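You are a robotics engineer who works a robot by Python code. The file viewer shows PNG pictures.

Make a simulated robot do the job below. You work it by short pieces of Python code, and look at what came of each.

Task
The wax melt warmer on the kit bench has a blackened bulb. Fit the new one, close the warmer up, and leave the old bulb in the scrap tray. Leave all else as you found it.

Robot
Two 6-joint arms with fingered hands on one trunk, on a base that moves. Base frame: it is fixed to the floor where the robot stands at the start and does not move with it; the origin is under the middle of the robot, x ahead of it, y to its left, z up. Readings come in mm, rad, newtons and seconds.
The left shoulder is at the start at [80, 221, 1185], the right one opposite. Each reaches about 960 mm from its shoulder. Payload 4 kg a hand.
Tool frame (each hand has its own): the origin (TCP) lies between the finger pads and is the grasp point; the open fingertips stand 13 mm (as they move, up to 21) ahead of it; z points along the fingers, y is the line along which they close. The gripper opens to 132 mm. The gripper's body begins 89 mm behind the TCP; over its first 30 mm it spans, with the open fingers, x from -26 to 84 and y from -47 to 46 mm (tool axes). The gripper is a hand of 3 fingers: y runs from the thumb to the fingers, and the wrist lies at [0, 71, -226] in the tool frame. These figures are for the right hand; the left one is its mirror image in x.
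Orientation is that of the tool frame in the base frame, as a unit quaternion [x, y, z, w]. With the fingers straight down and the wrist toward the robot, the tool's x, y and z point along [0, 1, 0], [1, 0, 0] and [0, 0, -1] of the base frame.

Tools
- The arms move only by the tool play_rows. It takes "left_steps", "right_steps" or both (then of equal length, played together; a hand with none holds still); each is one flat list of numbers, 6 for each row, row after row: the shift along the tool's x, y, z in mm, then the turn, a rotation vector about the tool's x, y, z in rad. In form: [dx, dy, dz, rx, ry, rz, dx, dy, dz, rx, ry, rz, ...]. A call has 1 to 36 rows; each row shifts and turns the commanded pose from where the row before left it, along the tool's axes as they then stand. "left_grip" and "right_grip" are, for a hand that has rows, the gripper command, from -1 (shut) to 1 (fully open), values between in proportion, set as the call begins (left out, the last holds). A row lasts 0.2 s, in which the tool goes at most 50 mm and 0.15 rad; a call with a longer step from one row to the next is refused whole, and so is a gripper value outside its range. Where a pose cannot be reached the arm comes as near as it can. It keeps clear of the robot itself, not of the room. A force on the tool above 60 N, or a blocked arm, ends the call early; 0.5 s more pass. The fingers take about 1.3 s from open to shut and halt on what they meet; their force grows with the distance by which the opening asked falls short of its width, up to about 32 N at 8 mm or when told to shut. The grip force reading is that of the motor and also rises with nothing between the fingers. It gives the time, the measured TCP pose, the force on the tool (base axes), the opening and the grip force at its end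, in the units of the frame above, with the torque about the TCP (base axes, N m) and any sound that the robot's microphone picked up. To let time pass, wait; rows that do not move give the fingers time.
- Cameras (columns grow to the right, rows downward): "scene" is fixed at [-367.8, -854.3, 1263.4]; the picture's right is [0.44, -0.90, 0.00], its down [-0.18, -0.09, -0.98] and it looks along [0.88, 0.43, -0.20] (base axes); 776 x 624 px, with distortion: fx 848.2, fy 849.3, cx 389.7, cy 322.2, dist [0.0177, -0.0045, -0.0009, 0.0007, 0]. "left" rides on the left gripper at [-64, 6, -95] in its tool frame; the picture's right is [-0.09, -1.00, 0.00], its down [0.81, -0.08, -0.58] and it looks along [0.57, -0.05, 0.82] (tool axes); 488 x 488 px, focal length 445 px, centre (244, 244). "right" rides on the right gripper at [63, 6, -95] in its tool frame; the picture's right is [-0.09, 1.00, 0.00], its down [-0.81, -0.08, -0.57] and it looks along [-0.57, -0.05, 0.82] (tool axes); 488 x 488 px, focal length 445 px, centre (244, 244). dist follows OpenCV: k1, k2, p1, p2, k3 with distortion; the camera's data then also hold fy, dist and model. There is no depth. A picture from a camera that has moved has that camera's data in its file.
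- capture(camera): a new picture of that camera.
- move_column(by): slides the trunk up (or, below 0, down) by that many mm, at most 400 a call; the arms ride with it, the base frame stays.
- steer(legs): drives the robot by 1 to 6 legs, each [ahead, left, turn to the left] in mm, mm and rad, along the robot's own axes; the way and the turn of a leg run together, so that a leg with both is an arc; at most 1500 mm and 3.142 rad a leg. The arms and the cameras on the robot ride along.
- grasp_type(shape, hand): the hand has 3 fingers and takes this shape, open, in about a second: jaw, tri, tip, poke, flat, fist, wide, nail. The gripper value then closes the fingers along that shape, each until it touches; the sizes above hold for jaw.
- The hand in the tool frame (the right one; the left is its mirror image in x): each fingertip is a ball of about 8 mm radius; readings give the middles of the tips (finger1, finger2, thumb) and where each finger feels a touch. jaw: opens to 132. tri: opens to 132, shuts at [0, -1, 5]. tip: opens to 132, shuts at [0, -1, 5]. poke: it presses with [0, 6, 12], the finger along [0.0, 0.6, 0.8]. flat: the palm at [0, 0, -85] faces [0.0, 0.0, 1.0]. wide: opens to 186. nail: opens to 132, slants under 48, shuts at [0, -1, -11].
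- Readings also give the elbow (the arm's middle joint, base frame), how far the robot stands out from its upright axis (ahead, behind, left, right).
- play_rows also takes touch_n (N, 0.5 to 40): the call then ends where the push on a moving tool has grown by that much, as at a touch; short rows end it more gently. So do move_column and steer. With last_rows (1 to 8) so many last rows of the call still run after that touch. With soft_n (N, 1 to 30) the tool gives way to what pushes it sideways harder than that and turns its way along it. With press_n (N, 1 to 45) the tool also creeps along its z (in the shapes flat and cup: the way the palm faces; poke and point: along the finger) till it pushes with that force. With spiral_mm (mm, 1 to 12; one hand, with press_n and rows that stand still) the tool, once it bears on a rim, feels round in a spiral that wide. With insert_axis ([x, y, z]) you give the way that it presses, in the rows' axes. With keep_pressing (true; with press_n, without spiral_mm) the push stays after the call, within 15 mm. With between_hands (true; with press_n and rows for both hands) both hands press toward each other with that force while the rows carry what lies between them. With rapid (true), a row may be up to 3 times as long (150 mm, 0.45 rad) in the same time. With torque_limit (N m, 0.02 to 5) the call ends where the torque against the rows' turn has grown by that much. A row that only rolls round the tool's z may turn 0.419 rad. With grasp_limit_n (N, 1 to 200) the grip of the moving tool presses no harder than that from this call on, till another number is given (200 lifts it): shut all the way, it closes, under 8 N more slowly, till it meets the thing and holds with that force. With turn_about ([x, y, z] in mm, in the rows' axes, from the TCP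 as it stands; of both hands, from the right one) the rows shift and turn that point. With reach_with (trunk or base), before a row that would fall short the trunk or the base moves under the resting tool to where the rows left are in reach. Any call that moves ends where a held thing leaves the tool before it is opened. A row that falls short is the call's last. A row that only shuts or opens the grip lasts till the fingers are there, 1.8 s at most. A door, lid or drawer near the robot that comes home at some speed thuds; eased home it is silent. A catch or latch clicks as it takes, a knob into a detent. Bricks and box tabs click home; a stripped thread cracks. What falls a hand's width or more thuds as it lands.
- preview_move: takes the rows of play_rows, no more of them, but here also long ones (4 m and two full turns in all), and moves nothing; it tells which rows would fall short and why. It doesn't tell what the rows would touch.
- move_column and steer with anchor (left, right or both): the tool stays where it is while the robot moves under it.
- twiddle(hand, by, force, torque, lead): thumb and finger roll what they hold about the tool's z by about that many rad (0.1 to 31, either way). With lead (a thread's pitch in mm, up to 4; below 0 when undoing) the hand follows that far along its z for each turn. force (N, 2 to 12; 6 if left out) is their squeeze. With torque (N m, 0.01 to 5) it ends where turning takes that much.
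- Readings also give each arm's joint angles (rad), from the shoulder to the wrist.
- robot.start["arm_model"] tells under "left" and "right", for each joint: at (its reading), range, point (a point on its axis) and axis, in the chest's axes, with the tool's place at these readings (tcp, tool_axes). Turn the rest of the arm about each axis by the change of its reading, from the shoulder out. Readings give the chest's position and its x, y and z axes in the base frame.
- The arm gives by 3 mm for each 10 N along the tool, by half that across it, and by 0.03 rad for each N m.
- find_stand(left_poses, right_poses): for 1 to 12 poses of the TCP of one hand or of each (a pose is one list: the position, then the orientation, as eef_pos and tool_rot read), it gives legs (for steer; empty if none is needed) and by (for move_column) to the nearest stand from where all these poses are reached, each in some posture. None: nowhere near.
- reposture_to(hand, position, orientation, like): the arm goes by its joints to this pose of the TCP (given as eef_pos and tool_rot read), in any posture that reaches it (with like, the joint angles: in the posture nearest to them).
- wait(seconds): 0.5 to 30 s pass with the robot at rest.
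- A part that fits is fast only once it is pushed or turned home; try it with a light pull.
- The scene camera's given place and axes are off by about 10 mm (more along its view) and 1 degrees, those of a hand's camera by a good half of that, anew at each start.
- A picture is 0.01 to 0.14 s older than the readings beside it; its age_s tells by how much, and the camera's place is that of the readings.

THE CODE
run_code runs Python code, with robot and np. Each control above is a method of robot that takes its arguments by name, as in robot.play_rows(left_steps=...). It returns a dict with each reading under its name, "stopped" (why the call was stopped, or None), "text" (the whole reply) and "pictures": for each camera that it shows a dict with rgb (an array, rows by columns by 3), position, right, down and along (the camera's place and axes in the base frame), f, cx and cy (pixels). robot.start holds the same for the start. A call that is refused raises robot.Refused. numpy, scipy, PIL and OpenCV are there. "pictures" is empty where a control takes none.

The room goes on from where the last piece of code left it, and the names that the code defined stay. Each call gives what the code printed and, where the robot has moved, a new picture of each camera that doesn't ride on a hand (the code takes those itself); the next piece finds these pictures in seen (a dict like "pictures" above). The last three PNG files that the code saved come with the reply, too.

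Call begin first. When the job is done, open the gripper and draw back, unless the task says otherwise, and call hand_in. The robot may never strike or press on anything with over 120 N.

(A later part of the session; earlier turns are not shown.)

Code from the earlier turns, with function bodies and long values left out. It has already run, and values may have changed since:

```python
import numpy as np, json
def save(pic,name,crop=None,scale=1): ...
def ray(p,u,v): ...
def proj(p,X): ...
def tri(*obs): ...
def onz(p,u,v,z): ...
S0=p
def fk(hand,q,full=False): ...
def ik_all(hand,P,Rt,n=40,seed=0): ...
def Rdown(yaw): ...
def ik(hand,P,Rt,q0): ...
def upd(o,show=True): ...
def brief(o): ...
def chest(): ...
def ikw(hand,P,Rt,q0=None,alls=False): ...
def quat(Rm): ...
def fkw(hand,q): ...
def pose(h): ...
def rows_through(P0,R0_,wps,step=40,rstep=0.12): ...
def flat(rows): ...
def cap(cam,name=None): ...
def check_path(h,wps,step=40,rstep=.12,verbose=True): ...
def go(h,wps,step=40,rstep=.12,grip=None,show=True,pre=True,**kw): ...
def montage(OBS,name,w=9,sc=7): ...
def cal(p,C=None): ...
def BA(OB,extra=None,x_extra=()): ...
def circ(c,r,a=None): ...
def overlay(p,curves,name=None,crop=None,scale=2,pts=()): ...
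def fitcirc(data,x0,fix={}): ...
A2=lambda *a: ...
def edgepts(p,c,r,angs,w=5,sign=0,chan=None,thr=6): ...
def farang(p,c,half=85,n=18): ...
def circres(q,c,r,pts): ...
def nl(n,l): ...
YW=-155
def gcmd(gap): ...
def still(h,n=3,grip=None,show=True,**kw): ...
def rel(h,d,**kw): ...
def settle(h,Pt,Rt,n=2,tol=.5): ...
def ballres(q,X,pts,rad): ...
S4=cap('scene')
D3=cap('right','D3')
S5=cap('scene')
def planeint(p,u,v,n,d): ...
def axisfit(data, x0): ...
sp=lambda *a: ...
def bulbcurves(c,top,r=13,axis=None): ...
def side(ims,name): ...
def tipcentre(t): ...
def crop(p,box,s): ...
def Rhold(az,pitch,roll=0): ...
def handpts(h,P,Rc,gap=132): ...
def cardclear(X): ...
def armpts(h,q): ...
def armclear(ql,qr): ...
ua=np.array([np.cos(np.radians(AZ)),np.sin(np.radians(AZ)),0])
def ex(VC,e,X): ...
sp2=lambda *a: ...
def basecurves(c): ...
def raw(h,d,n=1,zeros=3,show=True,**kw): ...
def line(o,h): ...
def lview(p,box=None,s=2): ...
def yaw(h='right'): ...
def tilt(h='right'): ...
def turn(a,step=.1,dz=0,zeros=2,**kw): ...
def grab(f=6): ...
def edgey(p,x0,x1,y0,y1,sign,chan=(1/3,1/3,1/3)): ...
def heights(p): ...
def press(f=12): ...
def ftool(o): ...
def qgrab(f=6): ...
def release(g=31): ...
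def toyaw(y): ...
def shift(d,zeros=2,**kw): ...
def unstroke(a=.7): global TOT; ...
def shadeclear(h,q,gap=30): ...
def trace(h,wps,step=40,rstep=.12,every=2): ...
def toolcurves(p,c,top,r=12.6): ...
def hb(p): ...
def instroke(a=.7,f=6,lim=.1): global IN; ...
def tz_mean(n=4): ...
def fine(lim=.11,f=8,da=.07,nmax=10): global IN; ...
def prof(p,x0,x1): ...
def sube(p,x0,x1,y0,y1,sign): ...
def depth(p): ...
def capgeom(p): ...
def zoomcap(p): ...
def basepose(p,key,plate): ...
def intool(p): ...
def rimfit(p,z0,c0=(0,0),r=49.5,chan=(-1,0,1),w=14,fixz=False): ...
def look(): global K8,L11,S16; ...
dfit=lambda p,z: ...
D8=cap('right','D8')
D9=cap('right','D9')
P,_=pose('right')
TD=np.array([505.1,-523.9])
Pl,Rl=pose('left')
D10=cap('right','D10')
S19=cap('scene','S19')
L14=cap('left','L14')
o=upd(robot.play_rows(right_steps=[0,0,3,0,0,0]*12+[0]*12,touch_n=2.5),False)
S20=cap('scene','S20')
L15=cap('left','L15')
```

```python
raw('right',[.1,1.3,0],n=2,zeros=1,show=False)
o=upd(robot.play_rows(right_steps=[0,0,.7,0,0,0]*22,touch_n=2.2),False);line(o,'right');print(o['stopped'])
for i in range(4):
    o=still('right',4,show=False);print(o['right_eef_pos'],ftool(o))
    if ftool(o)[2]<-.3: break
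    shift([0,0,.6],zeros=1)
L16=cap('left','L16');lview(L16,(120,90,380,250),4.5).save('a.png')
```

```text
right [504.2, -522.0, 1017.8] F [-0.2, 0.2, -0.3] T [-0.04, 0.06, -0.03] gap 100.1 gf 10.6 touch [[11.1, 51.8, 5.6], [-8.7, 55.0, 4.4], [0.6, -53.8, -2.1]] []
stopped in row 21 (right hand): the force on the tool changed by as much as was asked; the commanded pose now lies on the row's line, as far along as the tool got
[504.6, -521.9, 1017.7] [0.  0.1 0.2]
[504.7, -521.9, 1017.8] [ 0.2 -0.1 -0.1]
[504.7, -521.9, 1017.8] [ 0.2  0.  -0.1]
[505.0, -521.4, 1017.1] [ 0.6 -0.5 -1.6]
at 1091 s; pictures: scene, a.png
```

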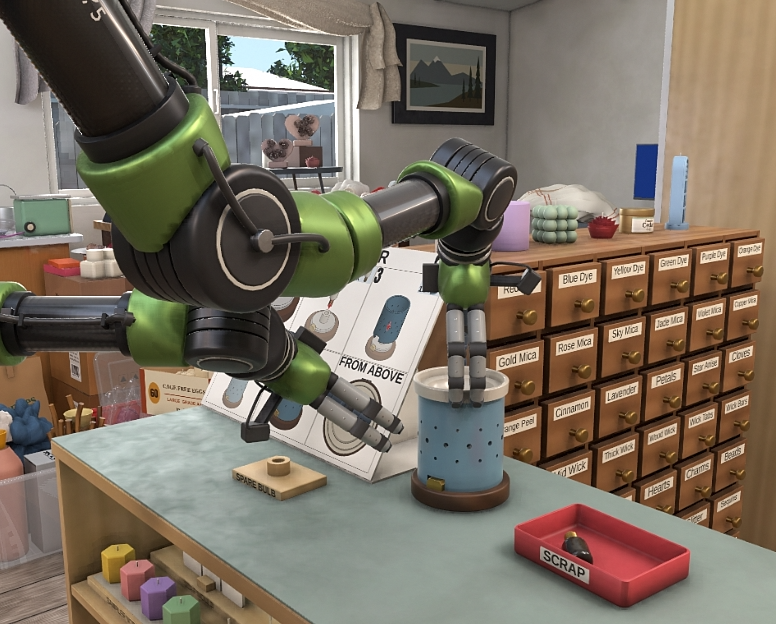

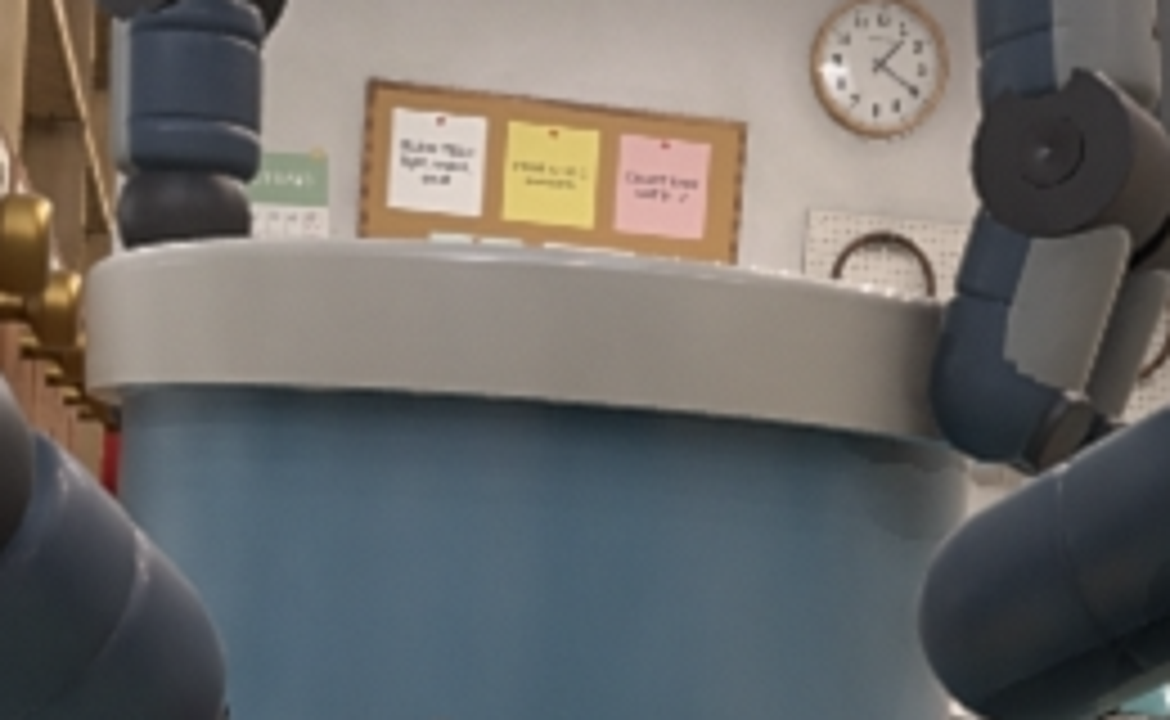

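```python
print(pose('right'), pose('left'))
o=still('right',3,grip=gcmd(112),show=True)
o=still('right',3,grip=1,show=True)
cap('left','rel_left.png')
cap('right','rel_right.png')
```

```text
(array([ 505. , -521.4, 1017.1]), array([[ 0.424, -0.906, -0.002],
       [-0.906, -0.424, -0.006],
       [ 0.005,  0.004, -1.   ]])) (array([ 403.5, -457.6,  984.9]), array([[ 0.502, -0.6  ,  0.623],
       [-0.375, -0.8  , -0.468],
       [ 0.779,  0.001, -0.627]]))
t=1092.5 stopped=None
 left: p=[403.5, -457.5, 985.0] F=[-0.4, -0.7, 0.1] T=[-0.02, 0.01, 0.02] gap=43.6 gf=0.1
 right: p=[505.2, -521.0, 1015.8] F=[-0.5, -0.8, 0.4] T=[0.01, 0.02, -0.03] gap=111.3 gf=0.0
 left_mean force: [0.24, -0.06, 0.14]
 right_mean force: [0.22, -0.18, 0.55]
 right joints allow a turn about the tool's z of: [0.175, -1.571]
t=1093.7 stopped=None
 left: p=[403.5, -457.5, 984.9] F=[0.6, -0.5, 0.2] T=[-0.04, 0.02, 0.03] gap=43.6 gf=0.0
 right: p=[505.3, -521.0, 1015.9] F=[0.7, 0.6, 0.0] T=[0.0, -0.01, -0.01] gap=130.8 gf=0.0
 left_mean force: [0.15, 0.01, -0.21]
 right_mean force: [0.14, -0.04, -0.17]
 right joints allow a turn about the tool's z of: [0.175, -1.571]
at 1094 s; pictures: scene
```

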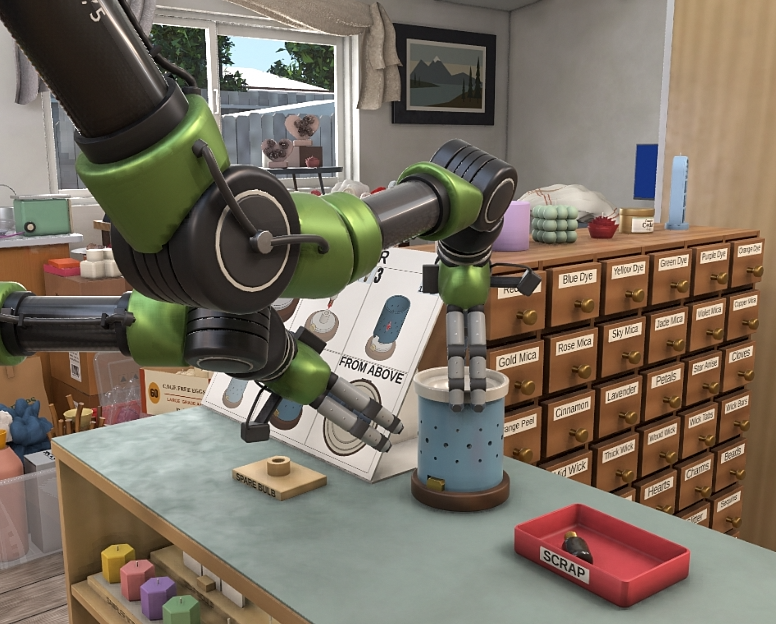

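```python
o=raw('right',[0,0,60],n=10)
line(o,'right')
a=cap('left','rel_left.png')
b=cap('right','rel_right.png')
```

```text
t=1096.4 stopped=None
 left: p=[403.5, -457.5, 984.9] F=[0.4, 0.3, 0.0] T=[0.02, 0.01, 0.0] gap=43.6 gf=0.1
 right: p=[504.0, -524.4, 1075.6] F=[-0.2, -0.1, -0.2] T=[-0.02, -0.02, 0.0] gap=130.8 gf=0.1
 left_mean force: [0.01, 0.12, -0.13]
 right_mean force: [-0.14, -0.1, 0.47]
 right joints allow a turn about the tool's z of: [0.175, -1.396]
right [504.0, -524.4, 1075.6] F [-0.14, -0.1, 0.47] T [-0.02, -0.02, 0.0] gap 130.8 gf 0.1 touch None []
at 1096 s; pictures: scene
```

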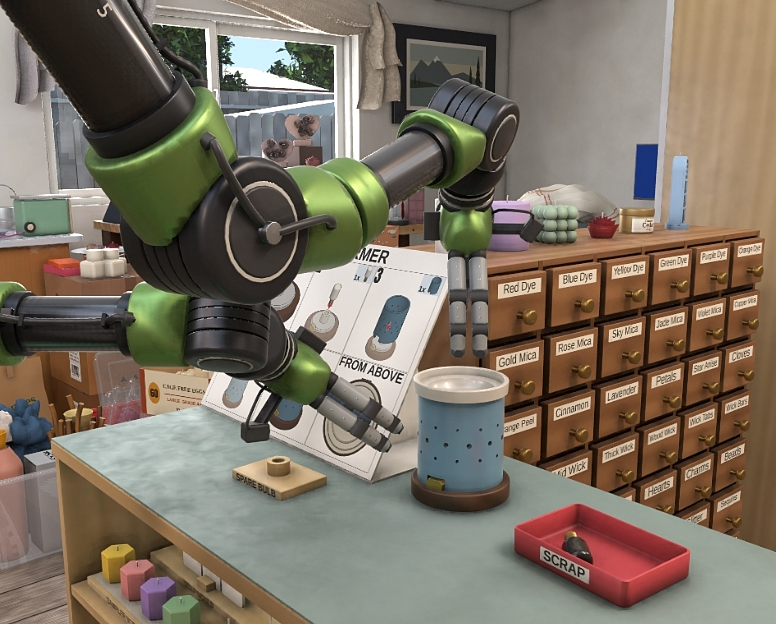

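```python
from PIL import Image
import os
print(type(a), a.keys() if isinstance(a,dict) else None, os.getcwd())
L=robot.capture(camera='left')['pictures']['left']
R_=robot.capture(camera='right')['pictures']['right']
Image.fromarray(L['rgb']).resize((976,976),Image.LANCZOS).save('chk_left.png')
Image.fromarray(R_['rgb']).resize((976,976),Image.LANCZOS).save('chk_right.png')
```

```text
<class 'dict'> dict_keys(['position', 'right', 'down', 'along', 'f', 'cx', 'cy', 'age_s', 'rgb', 'cam', 'tool']) /workdir/runs/start0
at 1096 s; pictures: chk_left.png, chk_right.png
```

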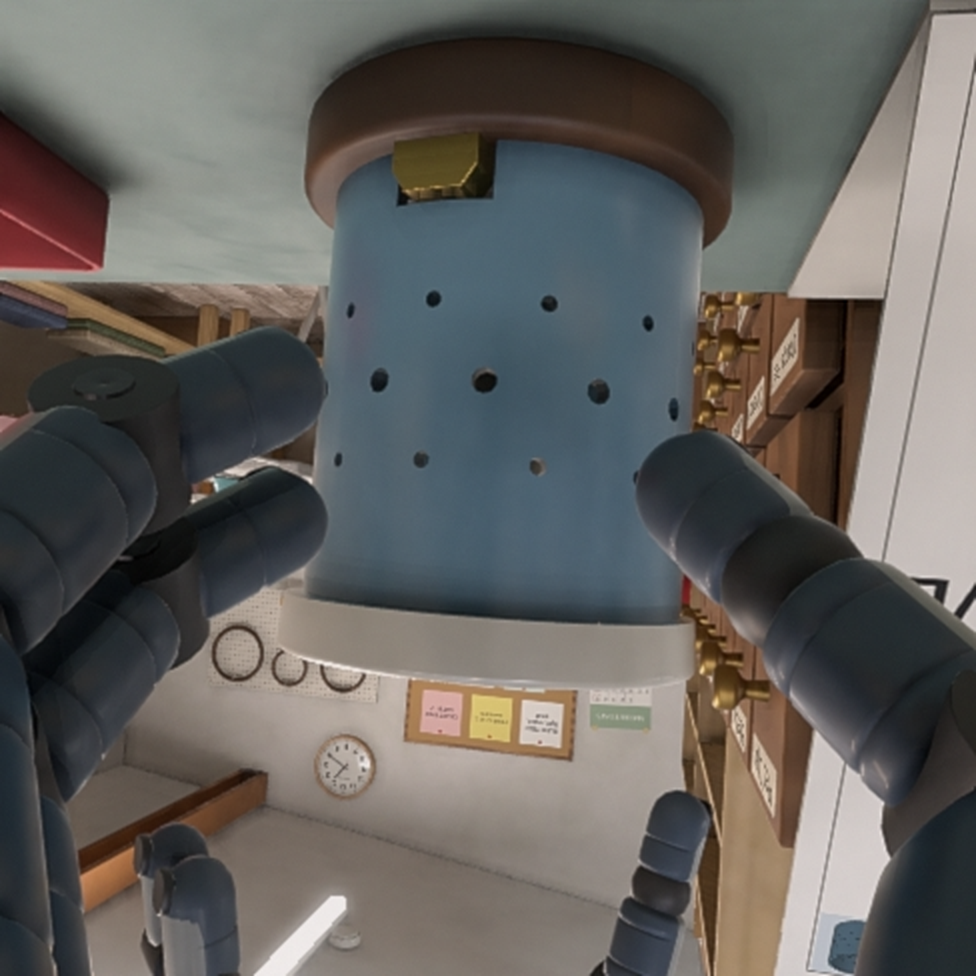

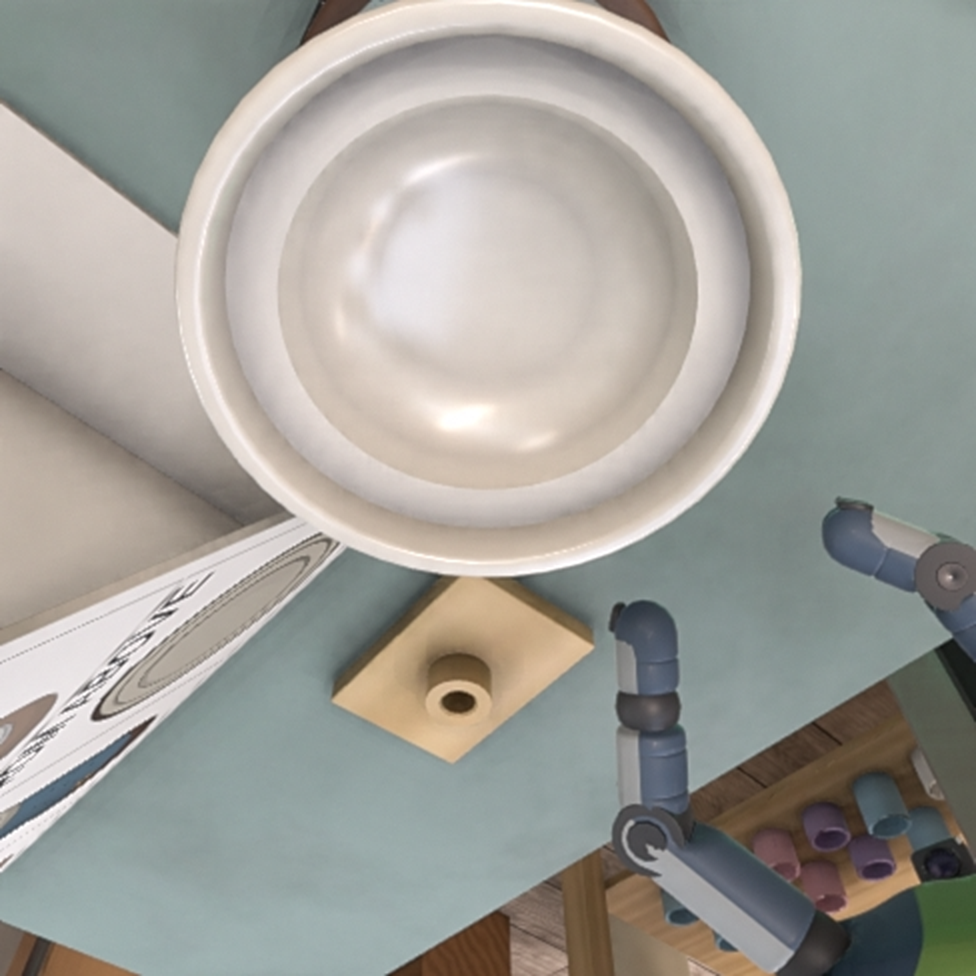

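```python
o=go('right',([380,-660,1130],Rdown(-150)),step=25)
print(pose('right')[0], pose('left')[0])
```

```text
t=1098.6 stopped=None
 left: p=[403.2, -458.0, 985.0] F=[-0.5, -0.6, -0.3] T=[0.0, 0.0, 0.03] gap=43.6 gf=0.1
 right: p=[381.5, -659.4, 1131.7] F=[0.2, 1.0, 0.0] T=[0.02, -0.03, 0.0] gap=130.8 gf=0.0
 right joints allow a turn about the tool's z of: [0.524, -0.524]
[ 381.5 -659.4 1131.7] [ 403.2 -458.   985. ]
at 1099 s; pictures: scene
```

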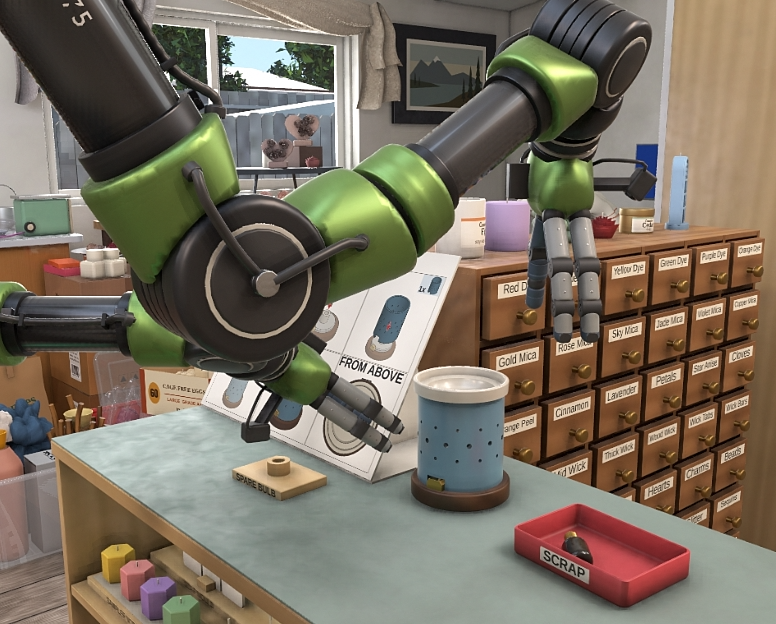

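```python
o=go('left',[([390,-390,1055],pose('left')[1]),([390,-170,1090],Rhold(160,40))],step=25)
print(pose('left')[0])
```

```text
t=1102.3 stopped=None
 left: p=[391.7, -171.9, 1089.5] F=[-0.5, -0.3, 0.6] T=[0.02, -0.02, -0.01] gap=43.6 gf=0.1
 right: p=[381.1, -657.6, 1131.9] F=[0.3, 0.1, 0.0] T=[0.0, 0.02, -0.03] gap=130.8 gf=0.0
 left joints allow a turn about the tool's z of: [2.269, -2.618]
[ 391.7 -171.9 1089.5]
at 1102 s; pictures: scene
```

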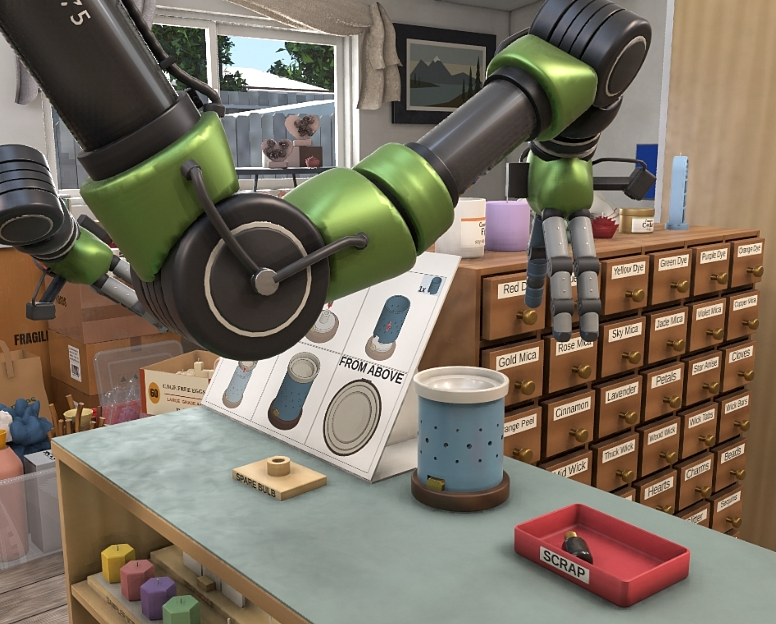

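```python
o=still('left',7,grip=1,show=True)
o=robot.wait(seconds=3); print(o['text'][-400:])
S=robot.capture(camera='scene')['pictures']['scene']
s0=S0['rgb'] if isinstance(S0,dict) else S0
box=(190,240,710,620)
A=Image.fromarray(np.asarray(s0)).crop(box).resize((1040,760),Image.LANCZOS)
B=Image.fromarray(S['rgb']).crop(box).resize((1040,760),Image.LANCZOS)
W=Image.new('RGB',(1040,1520)); W.paste(A,(0,0)); W.paste(B,(0,760)); W.save('final_cmp.png')
box=(395,350,530,525)
A=Image.fromarray(np.asarray(s0)).crop(box).resize((675,875),Image.LANCZOS)
B=Image.fromarray(S['rgb']).crop(box).resize((675,875),Image.LANCZOS)
W=Image.new('RGB',(1350,875)); W.paste(A,(0,0)); W.paste(B,(675,0)); W.save('final_warmer.png')
R_=robot.capture(camera='right')['pictures']['right']
Image.fromarray(R_['rgb']).resize((976,976),Image.LANCZOS).save('final_right.png')
```

```text
t=1104.7 stopped=None
 left: p=[391.6, -172.1, 1089.1] F=[0.4, -0.5, -0.8] T=[0.0, 0.03, 0.0] gap=131.9 gf=0.1
 right: p=[381.2, -657.7, 1131.8] F=[0.7, 0.3, -0.8] T=[-0.03, 0.0, 0.05] gap=130.8 gf=0.0
 left_mean force: [-0.14, -0.17, 0.07]
 right_mean force: [-0.13, -0.1, -0.07]
 left joints allow a turn about the tool's z of: [2.269, -2.618]
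, 74.0, 5.0], [-0.4, -75.1, 4.6]]
right_joint angles: [0.154, 0.41, 0.0, 1.735, -2.532, 1.724, -0.841]
right_elbow: [54.7, -533.5, 1201.6]
trunk travel left (down, up): [-786.0, 54.0]
robot x, y, heading: [-92.4, -204.7, -0.384]
stands out: [685.0, 290.0, 347.0, 351.0]
chest position: [-91.3, -204.5, 1533.4]
chest axes: [[0.9252, -0.3794, -0.0017], [0.3794, 0.9252, 0.0002], [0.0015, -0.0008, 1.0]]
at 1108 s; pictures: scene, final_cmp.png, final_warmer.png, final_right.png
```

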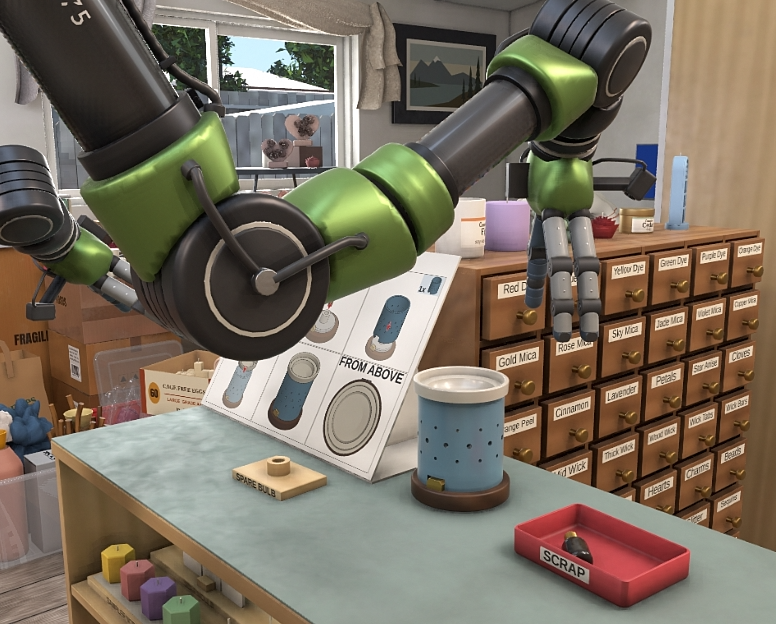

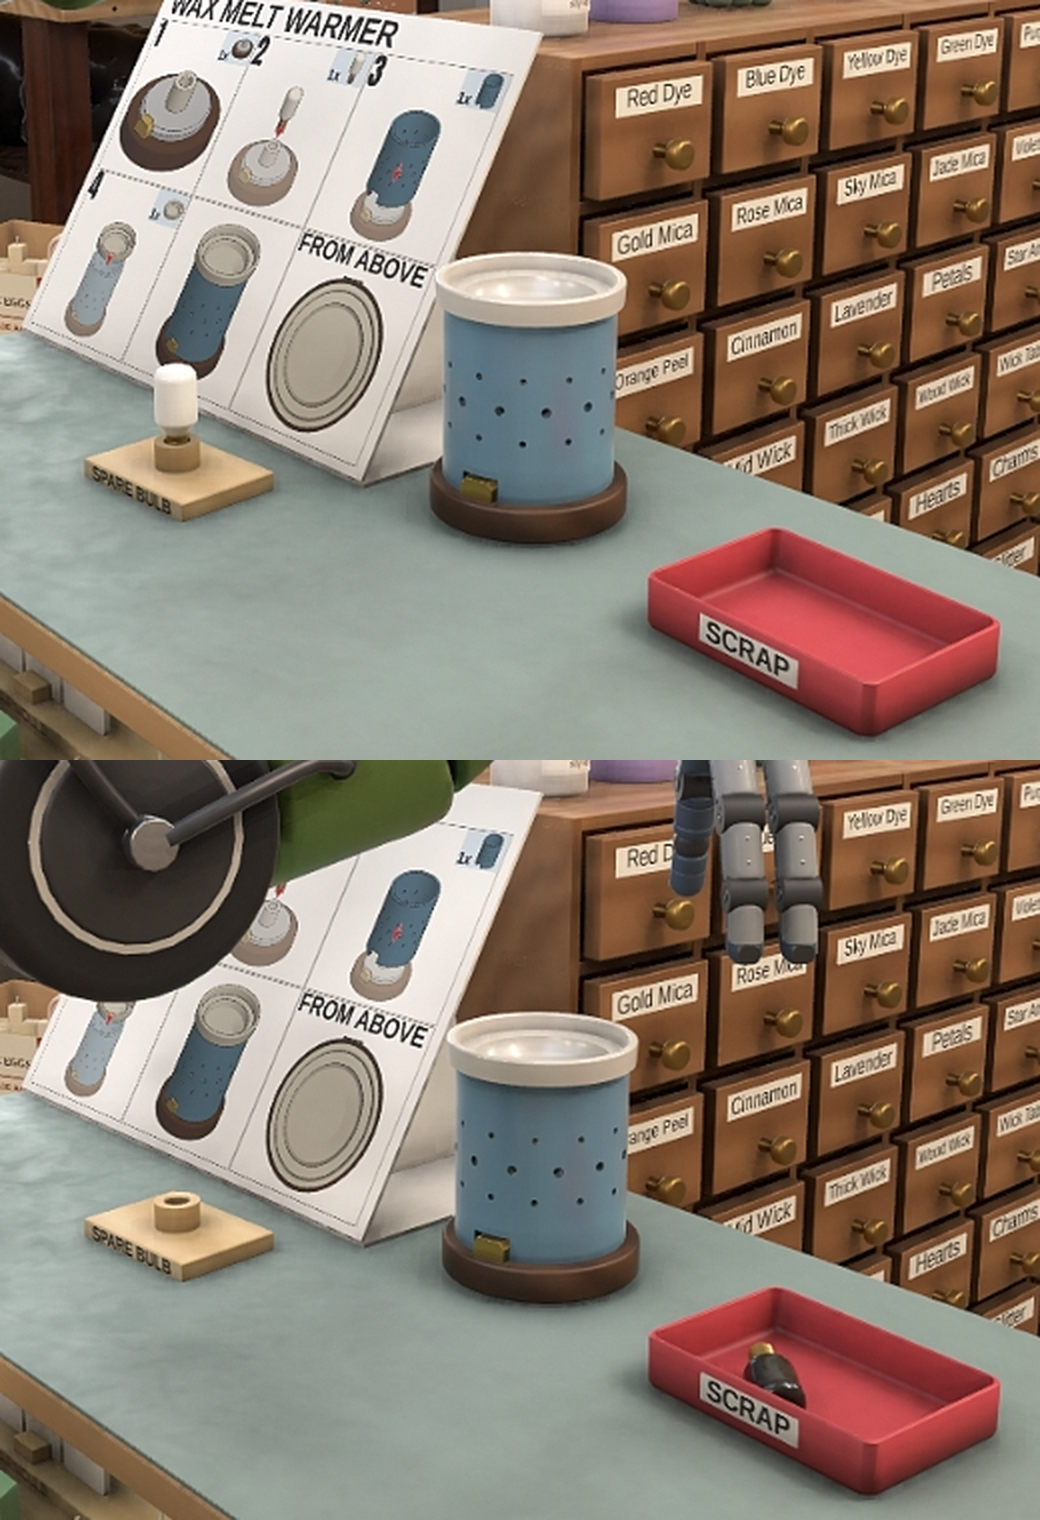

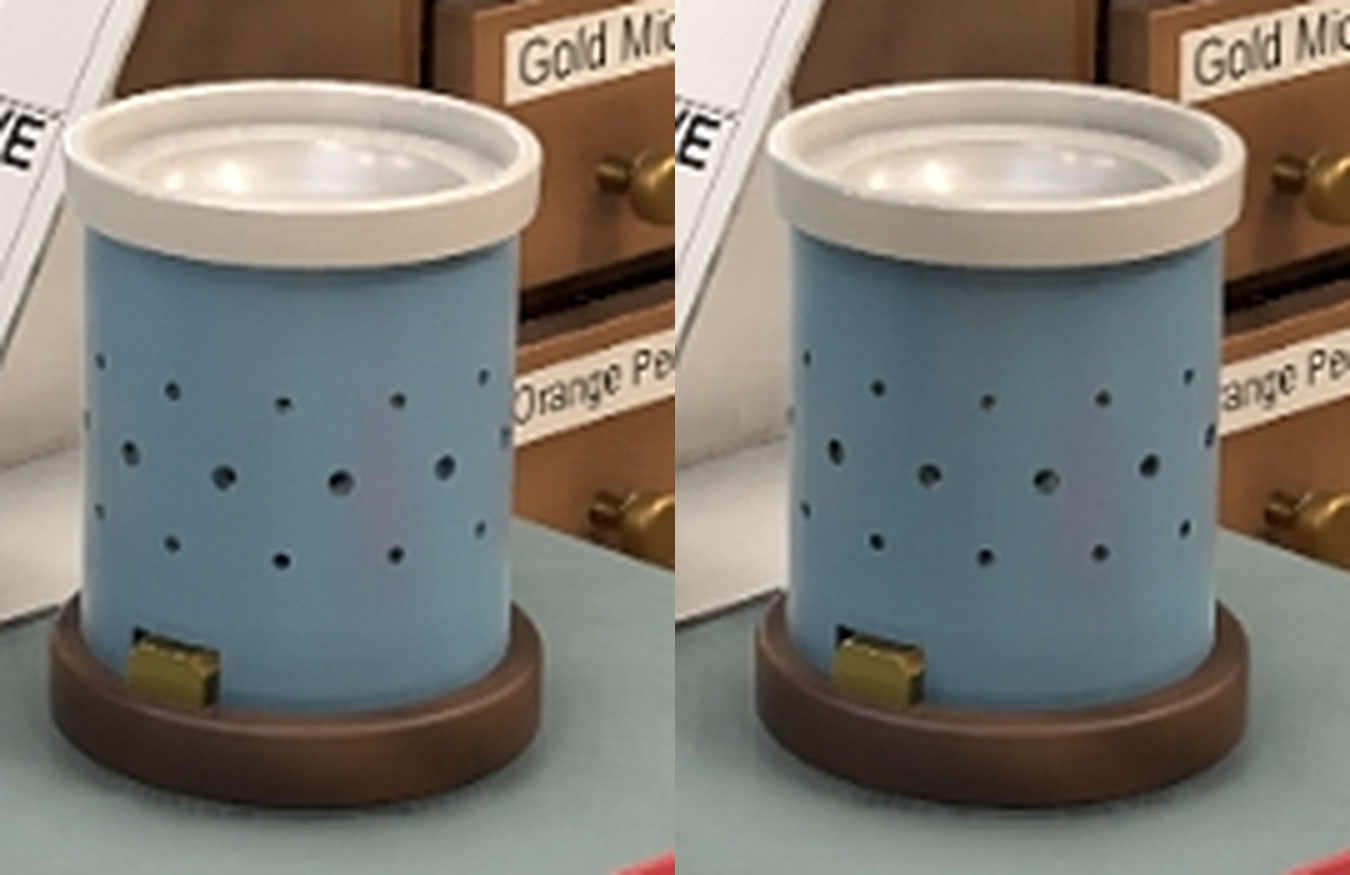

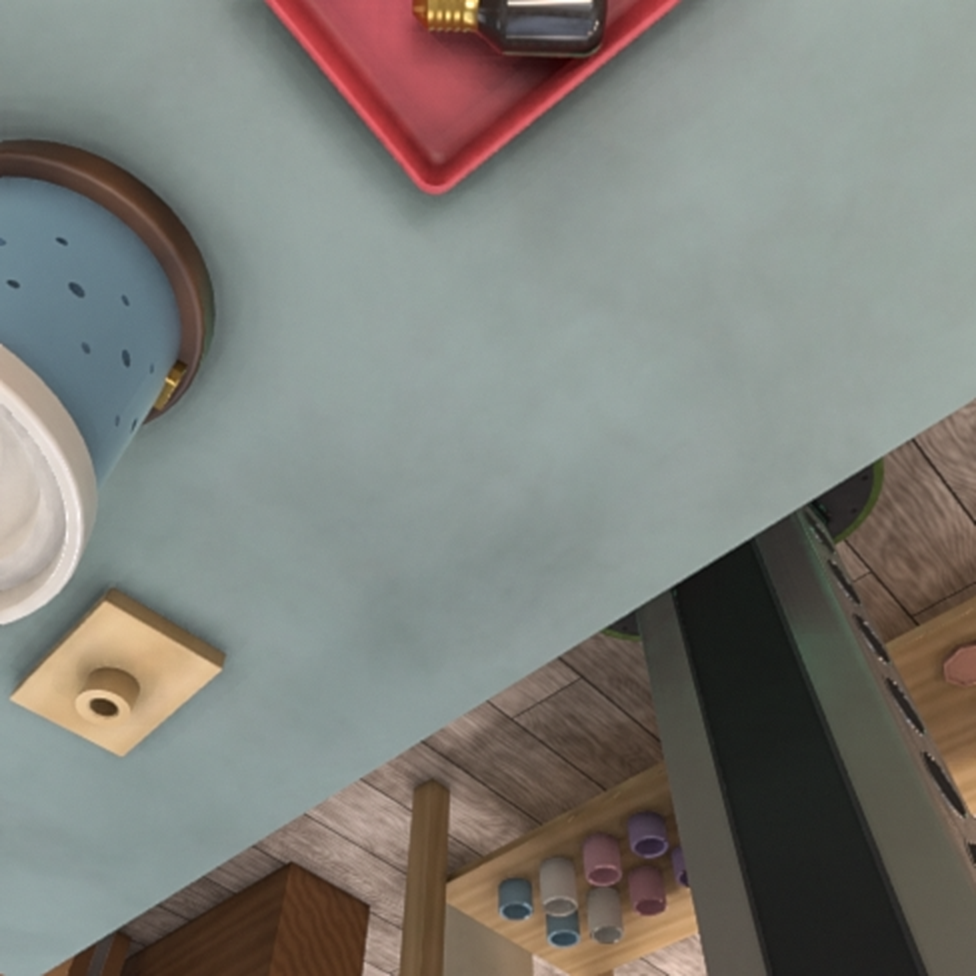

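Request:
hand_in()

```text
Handed in.
```

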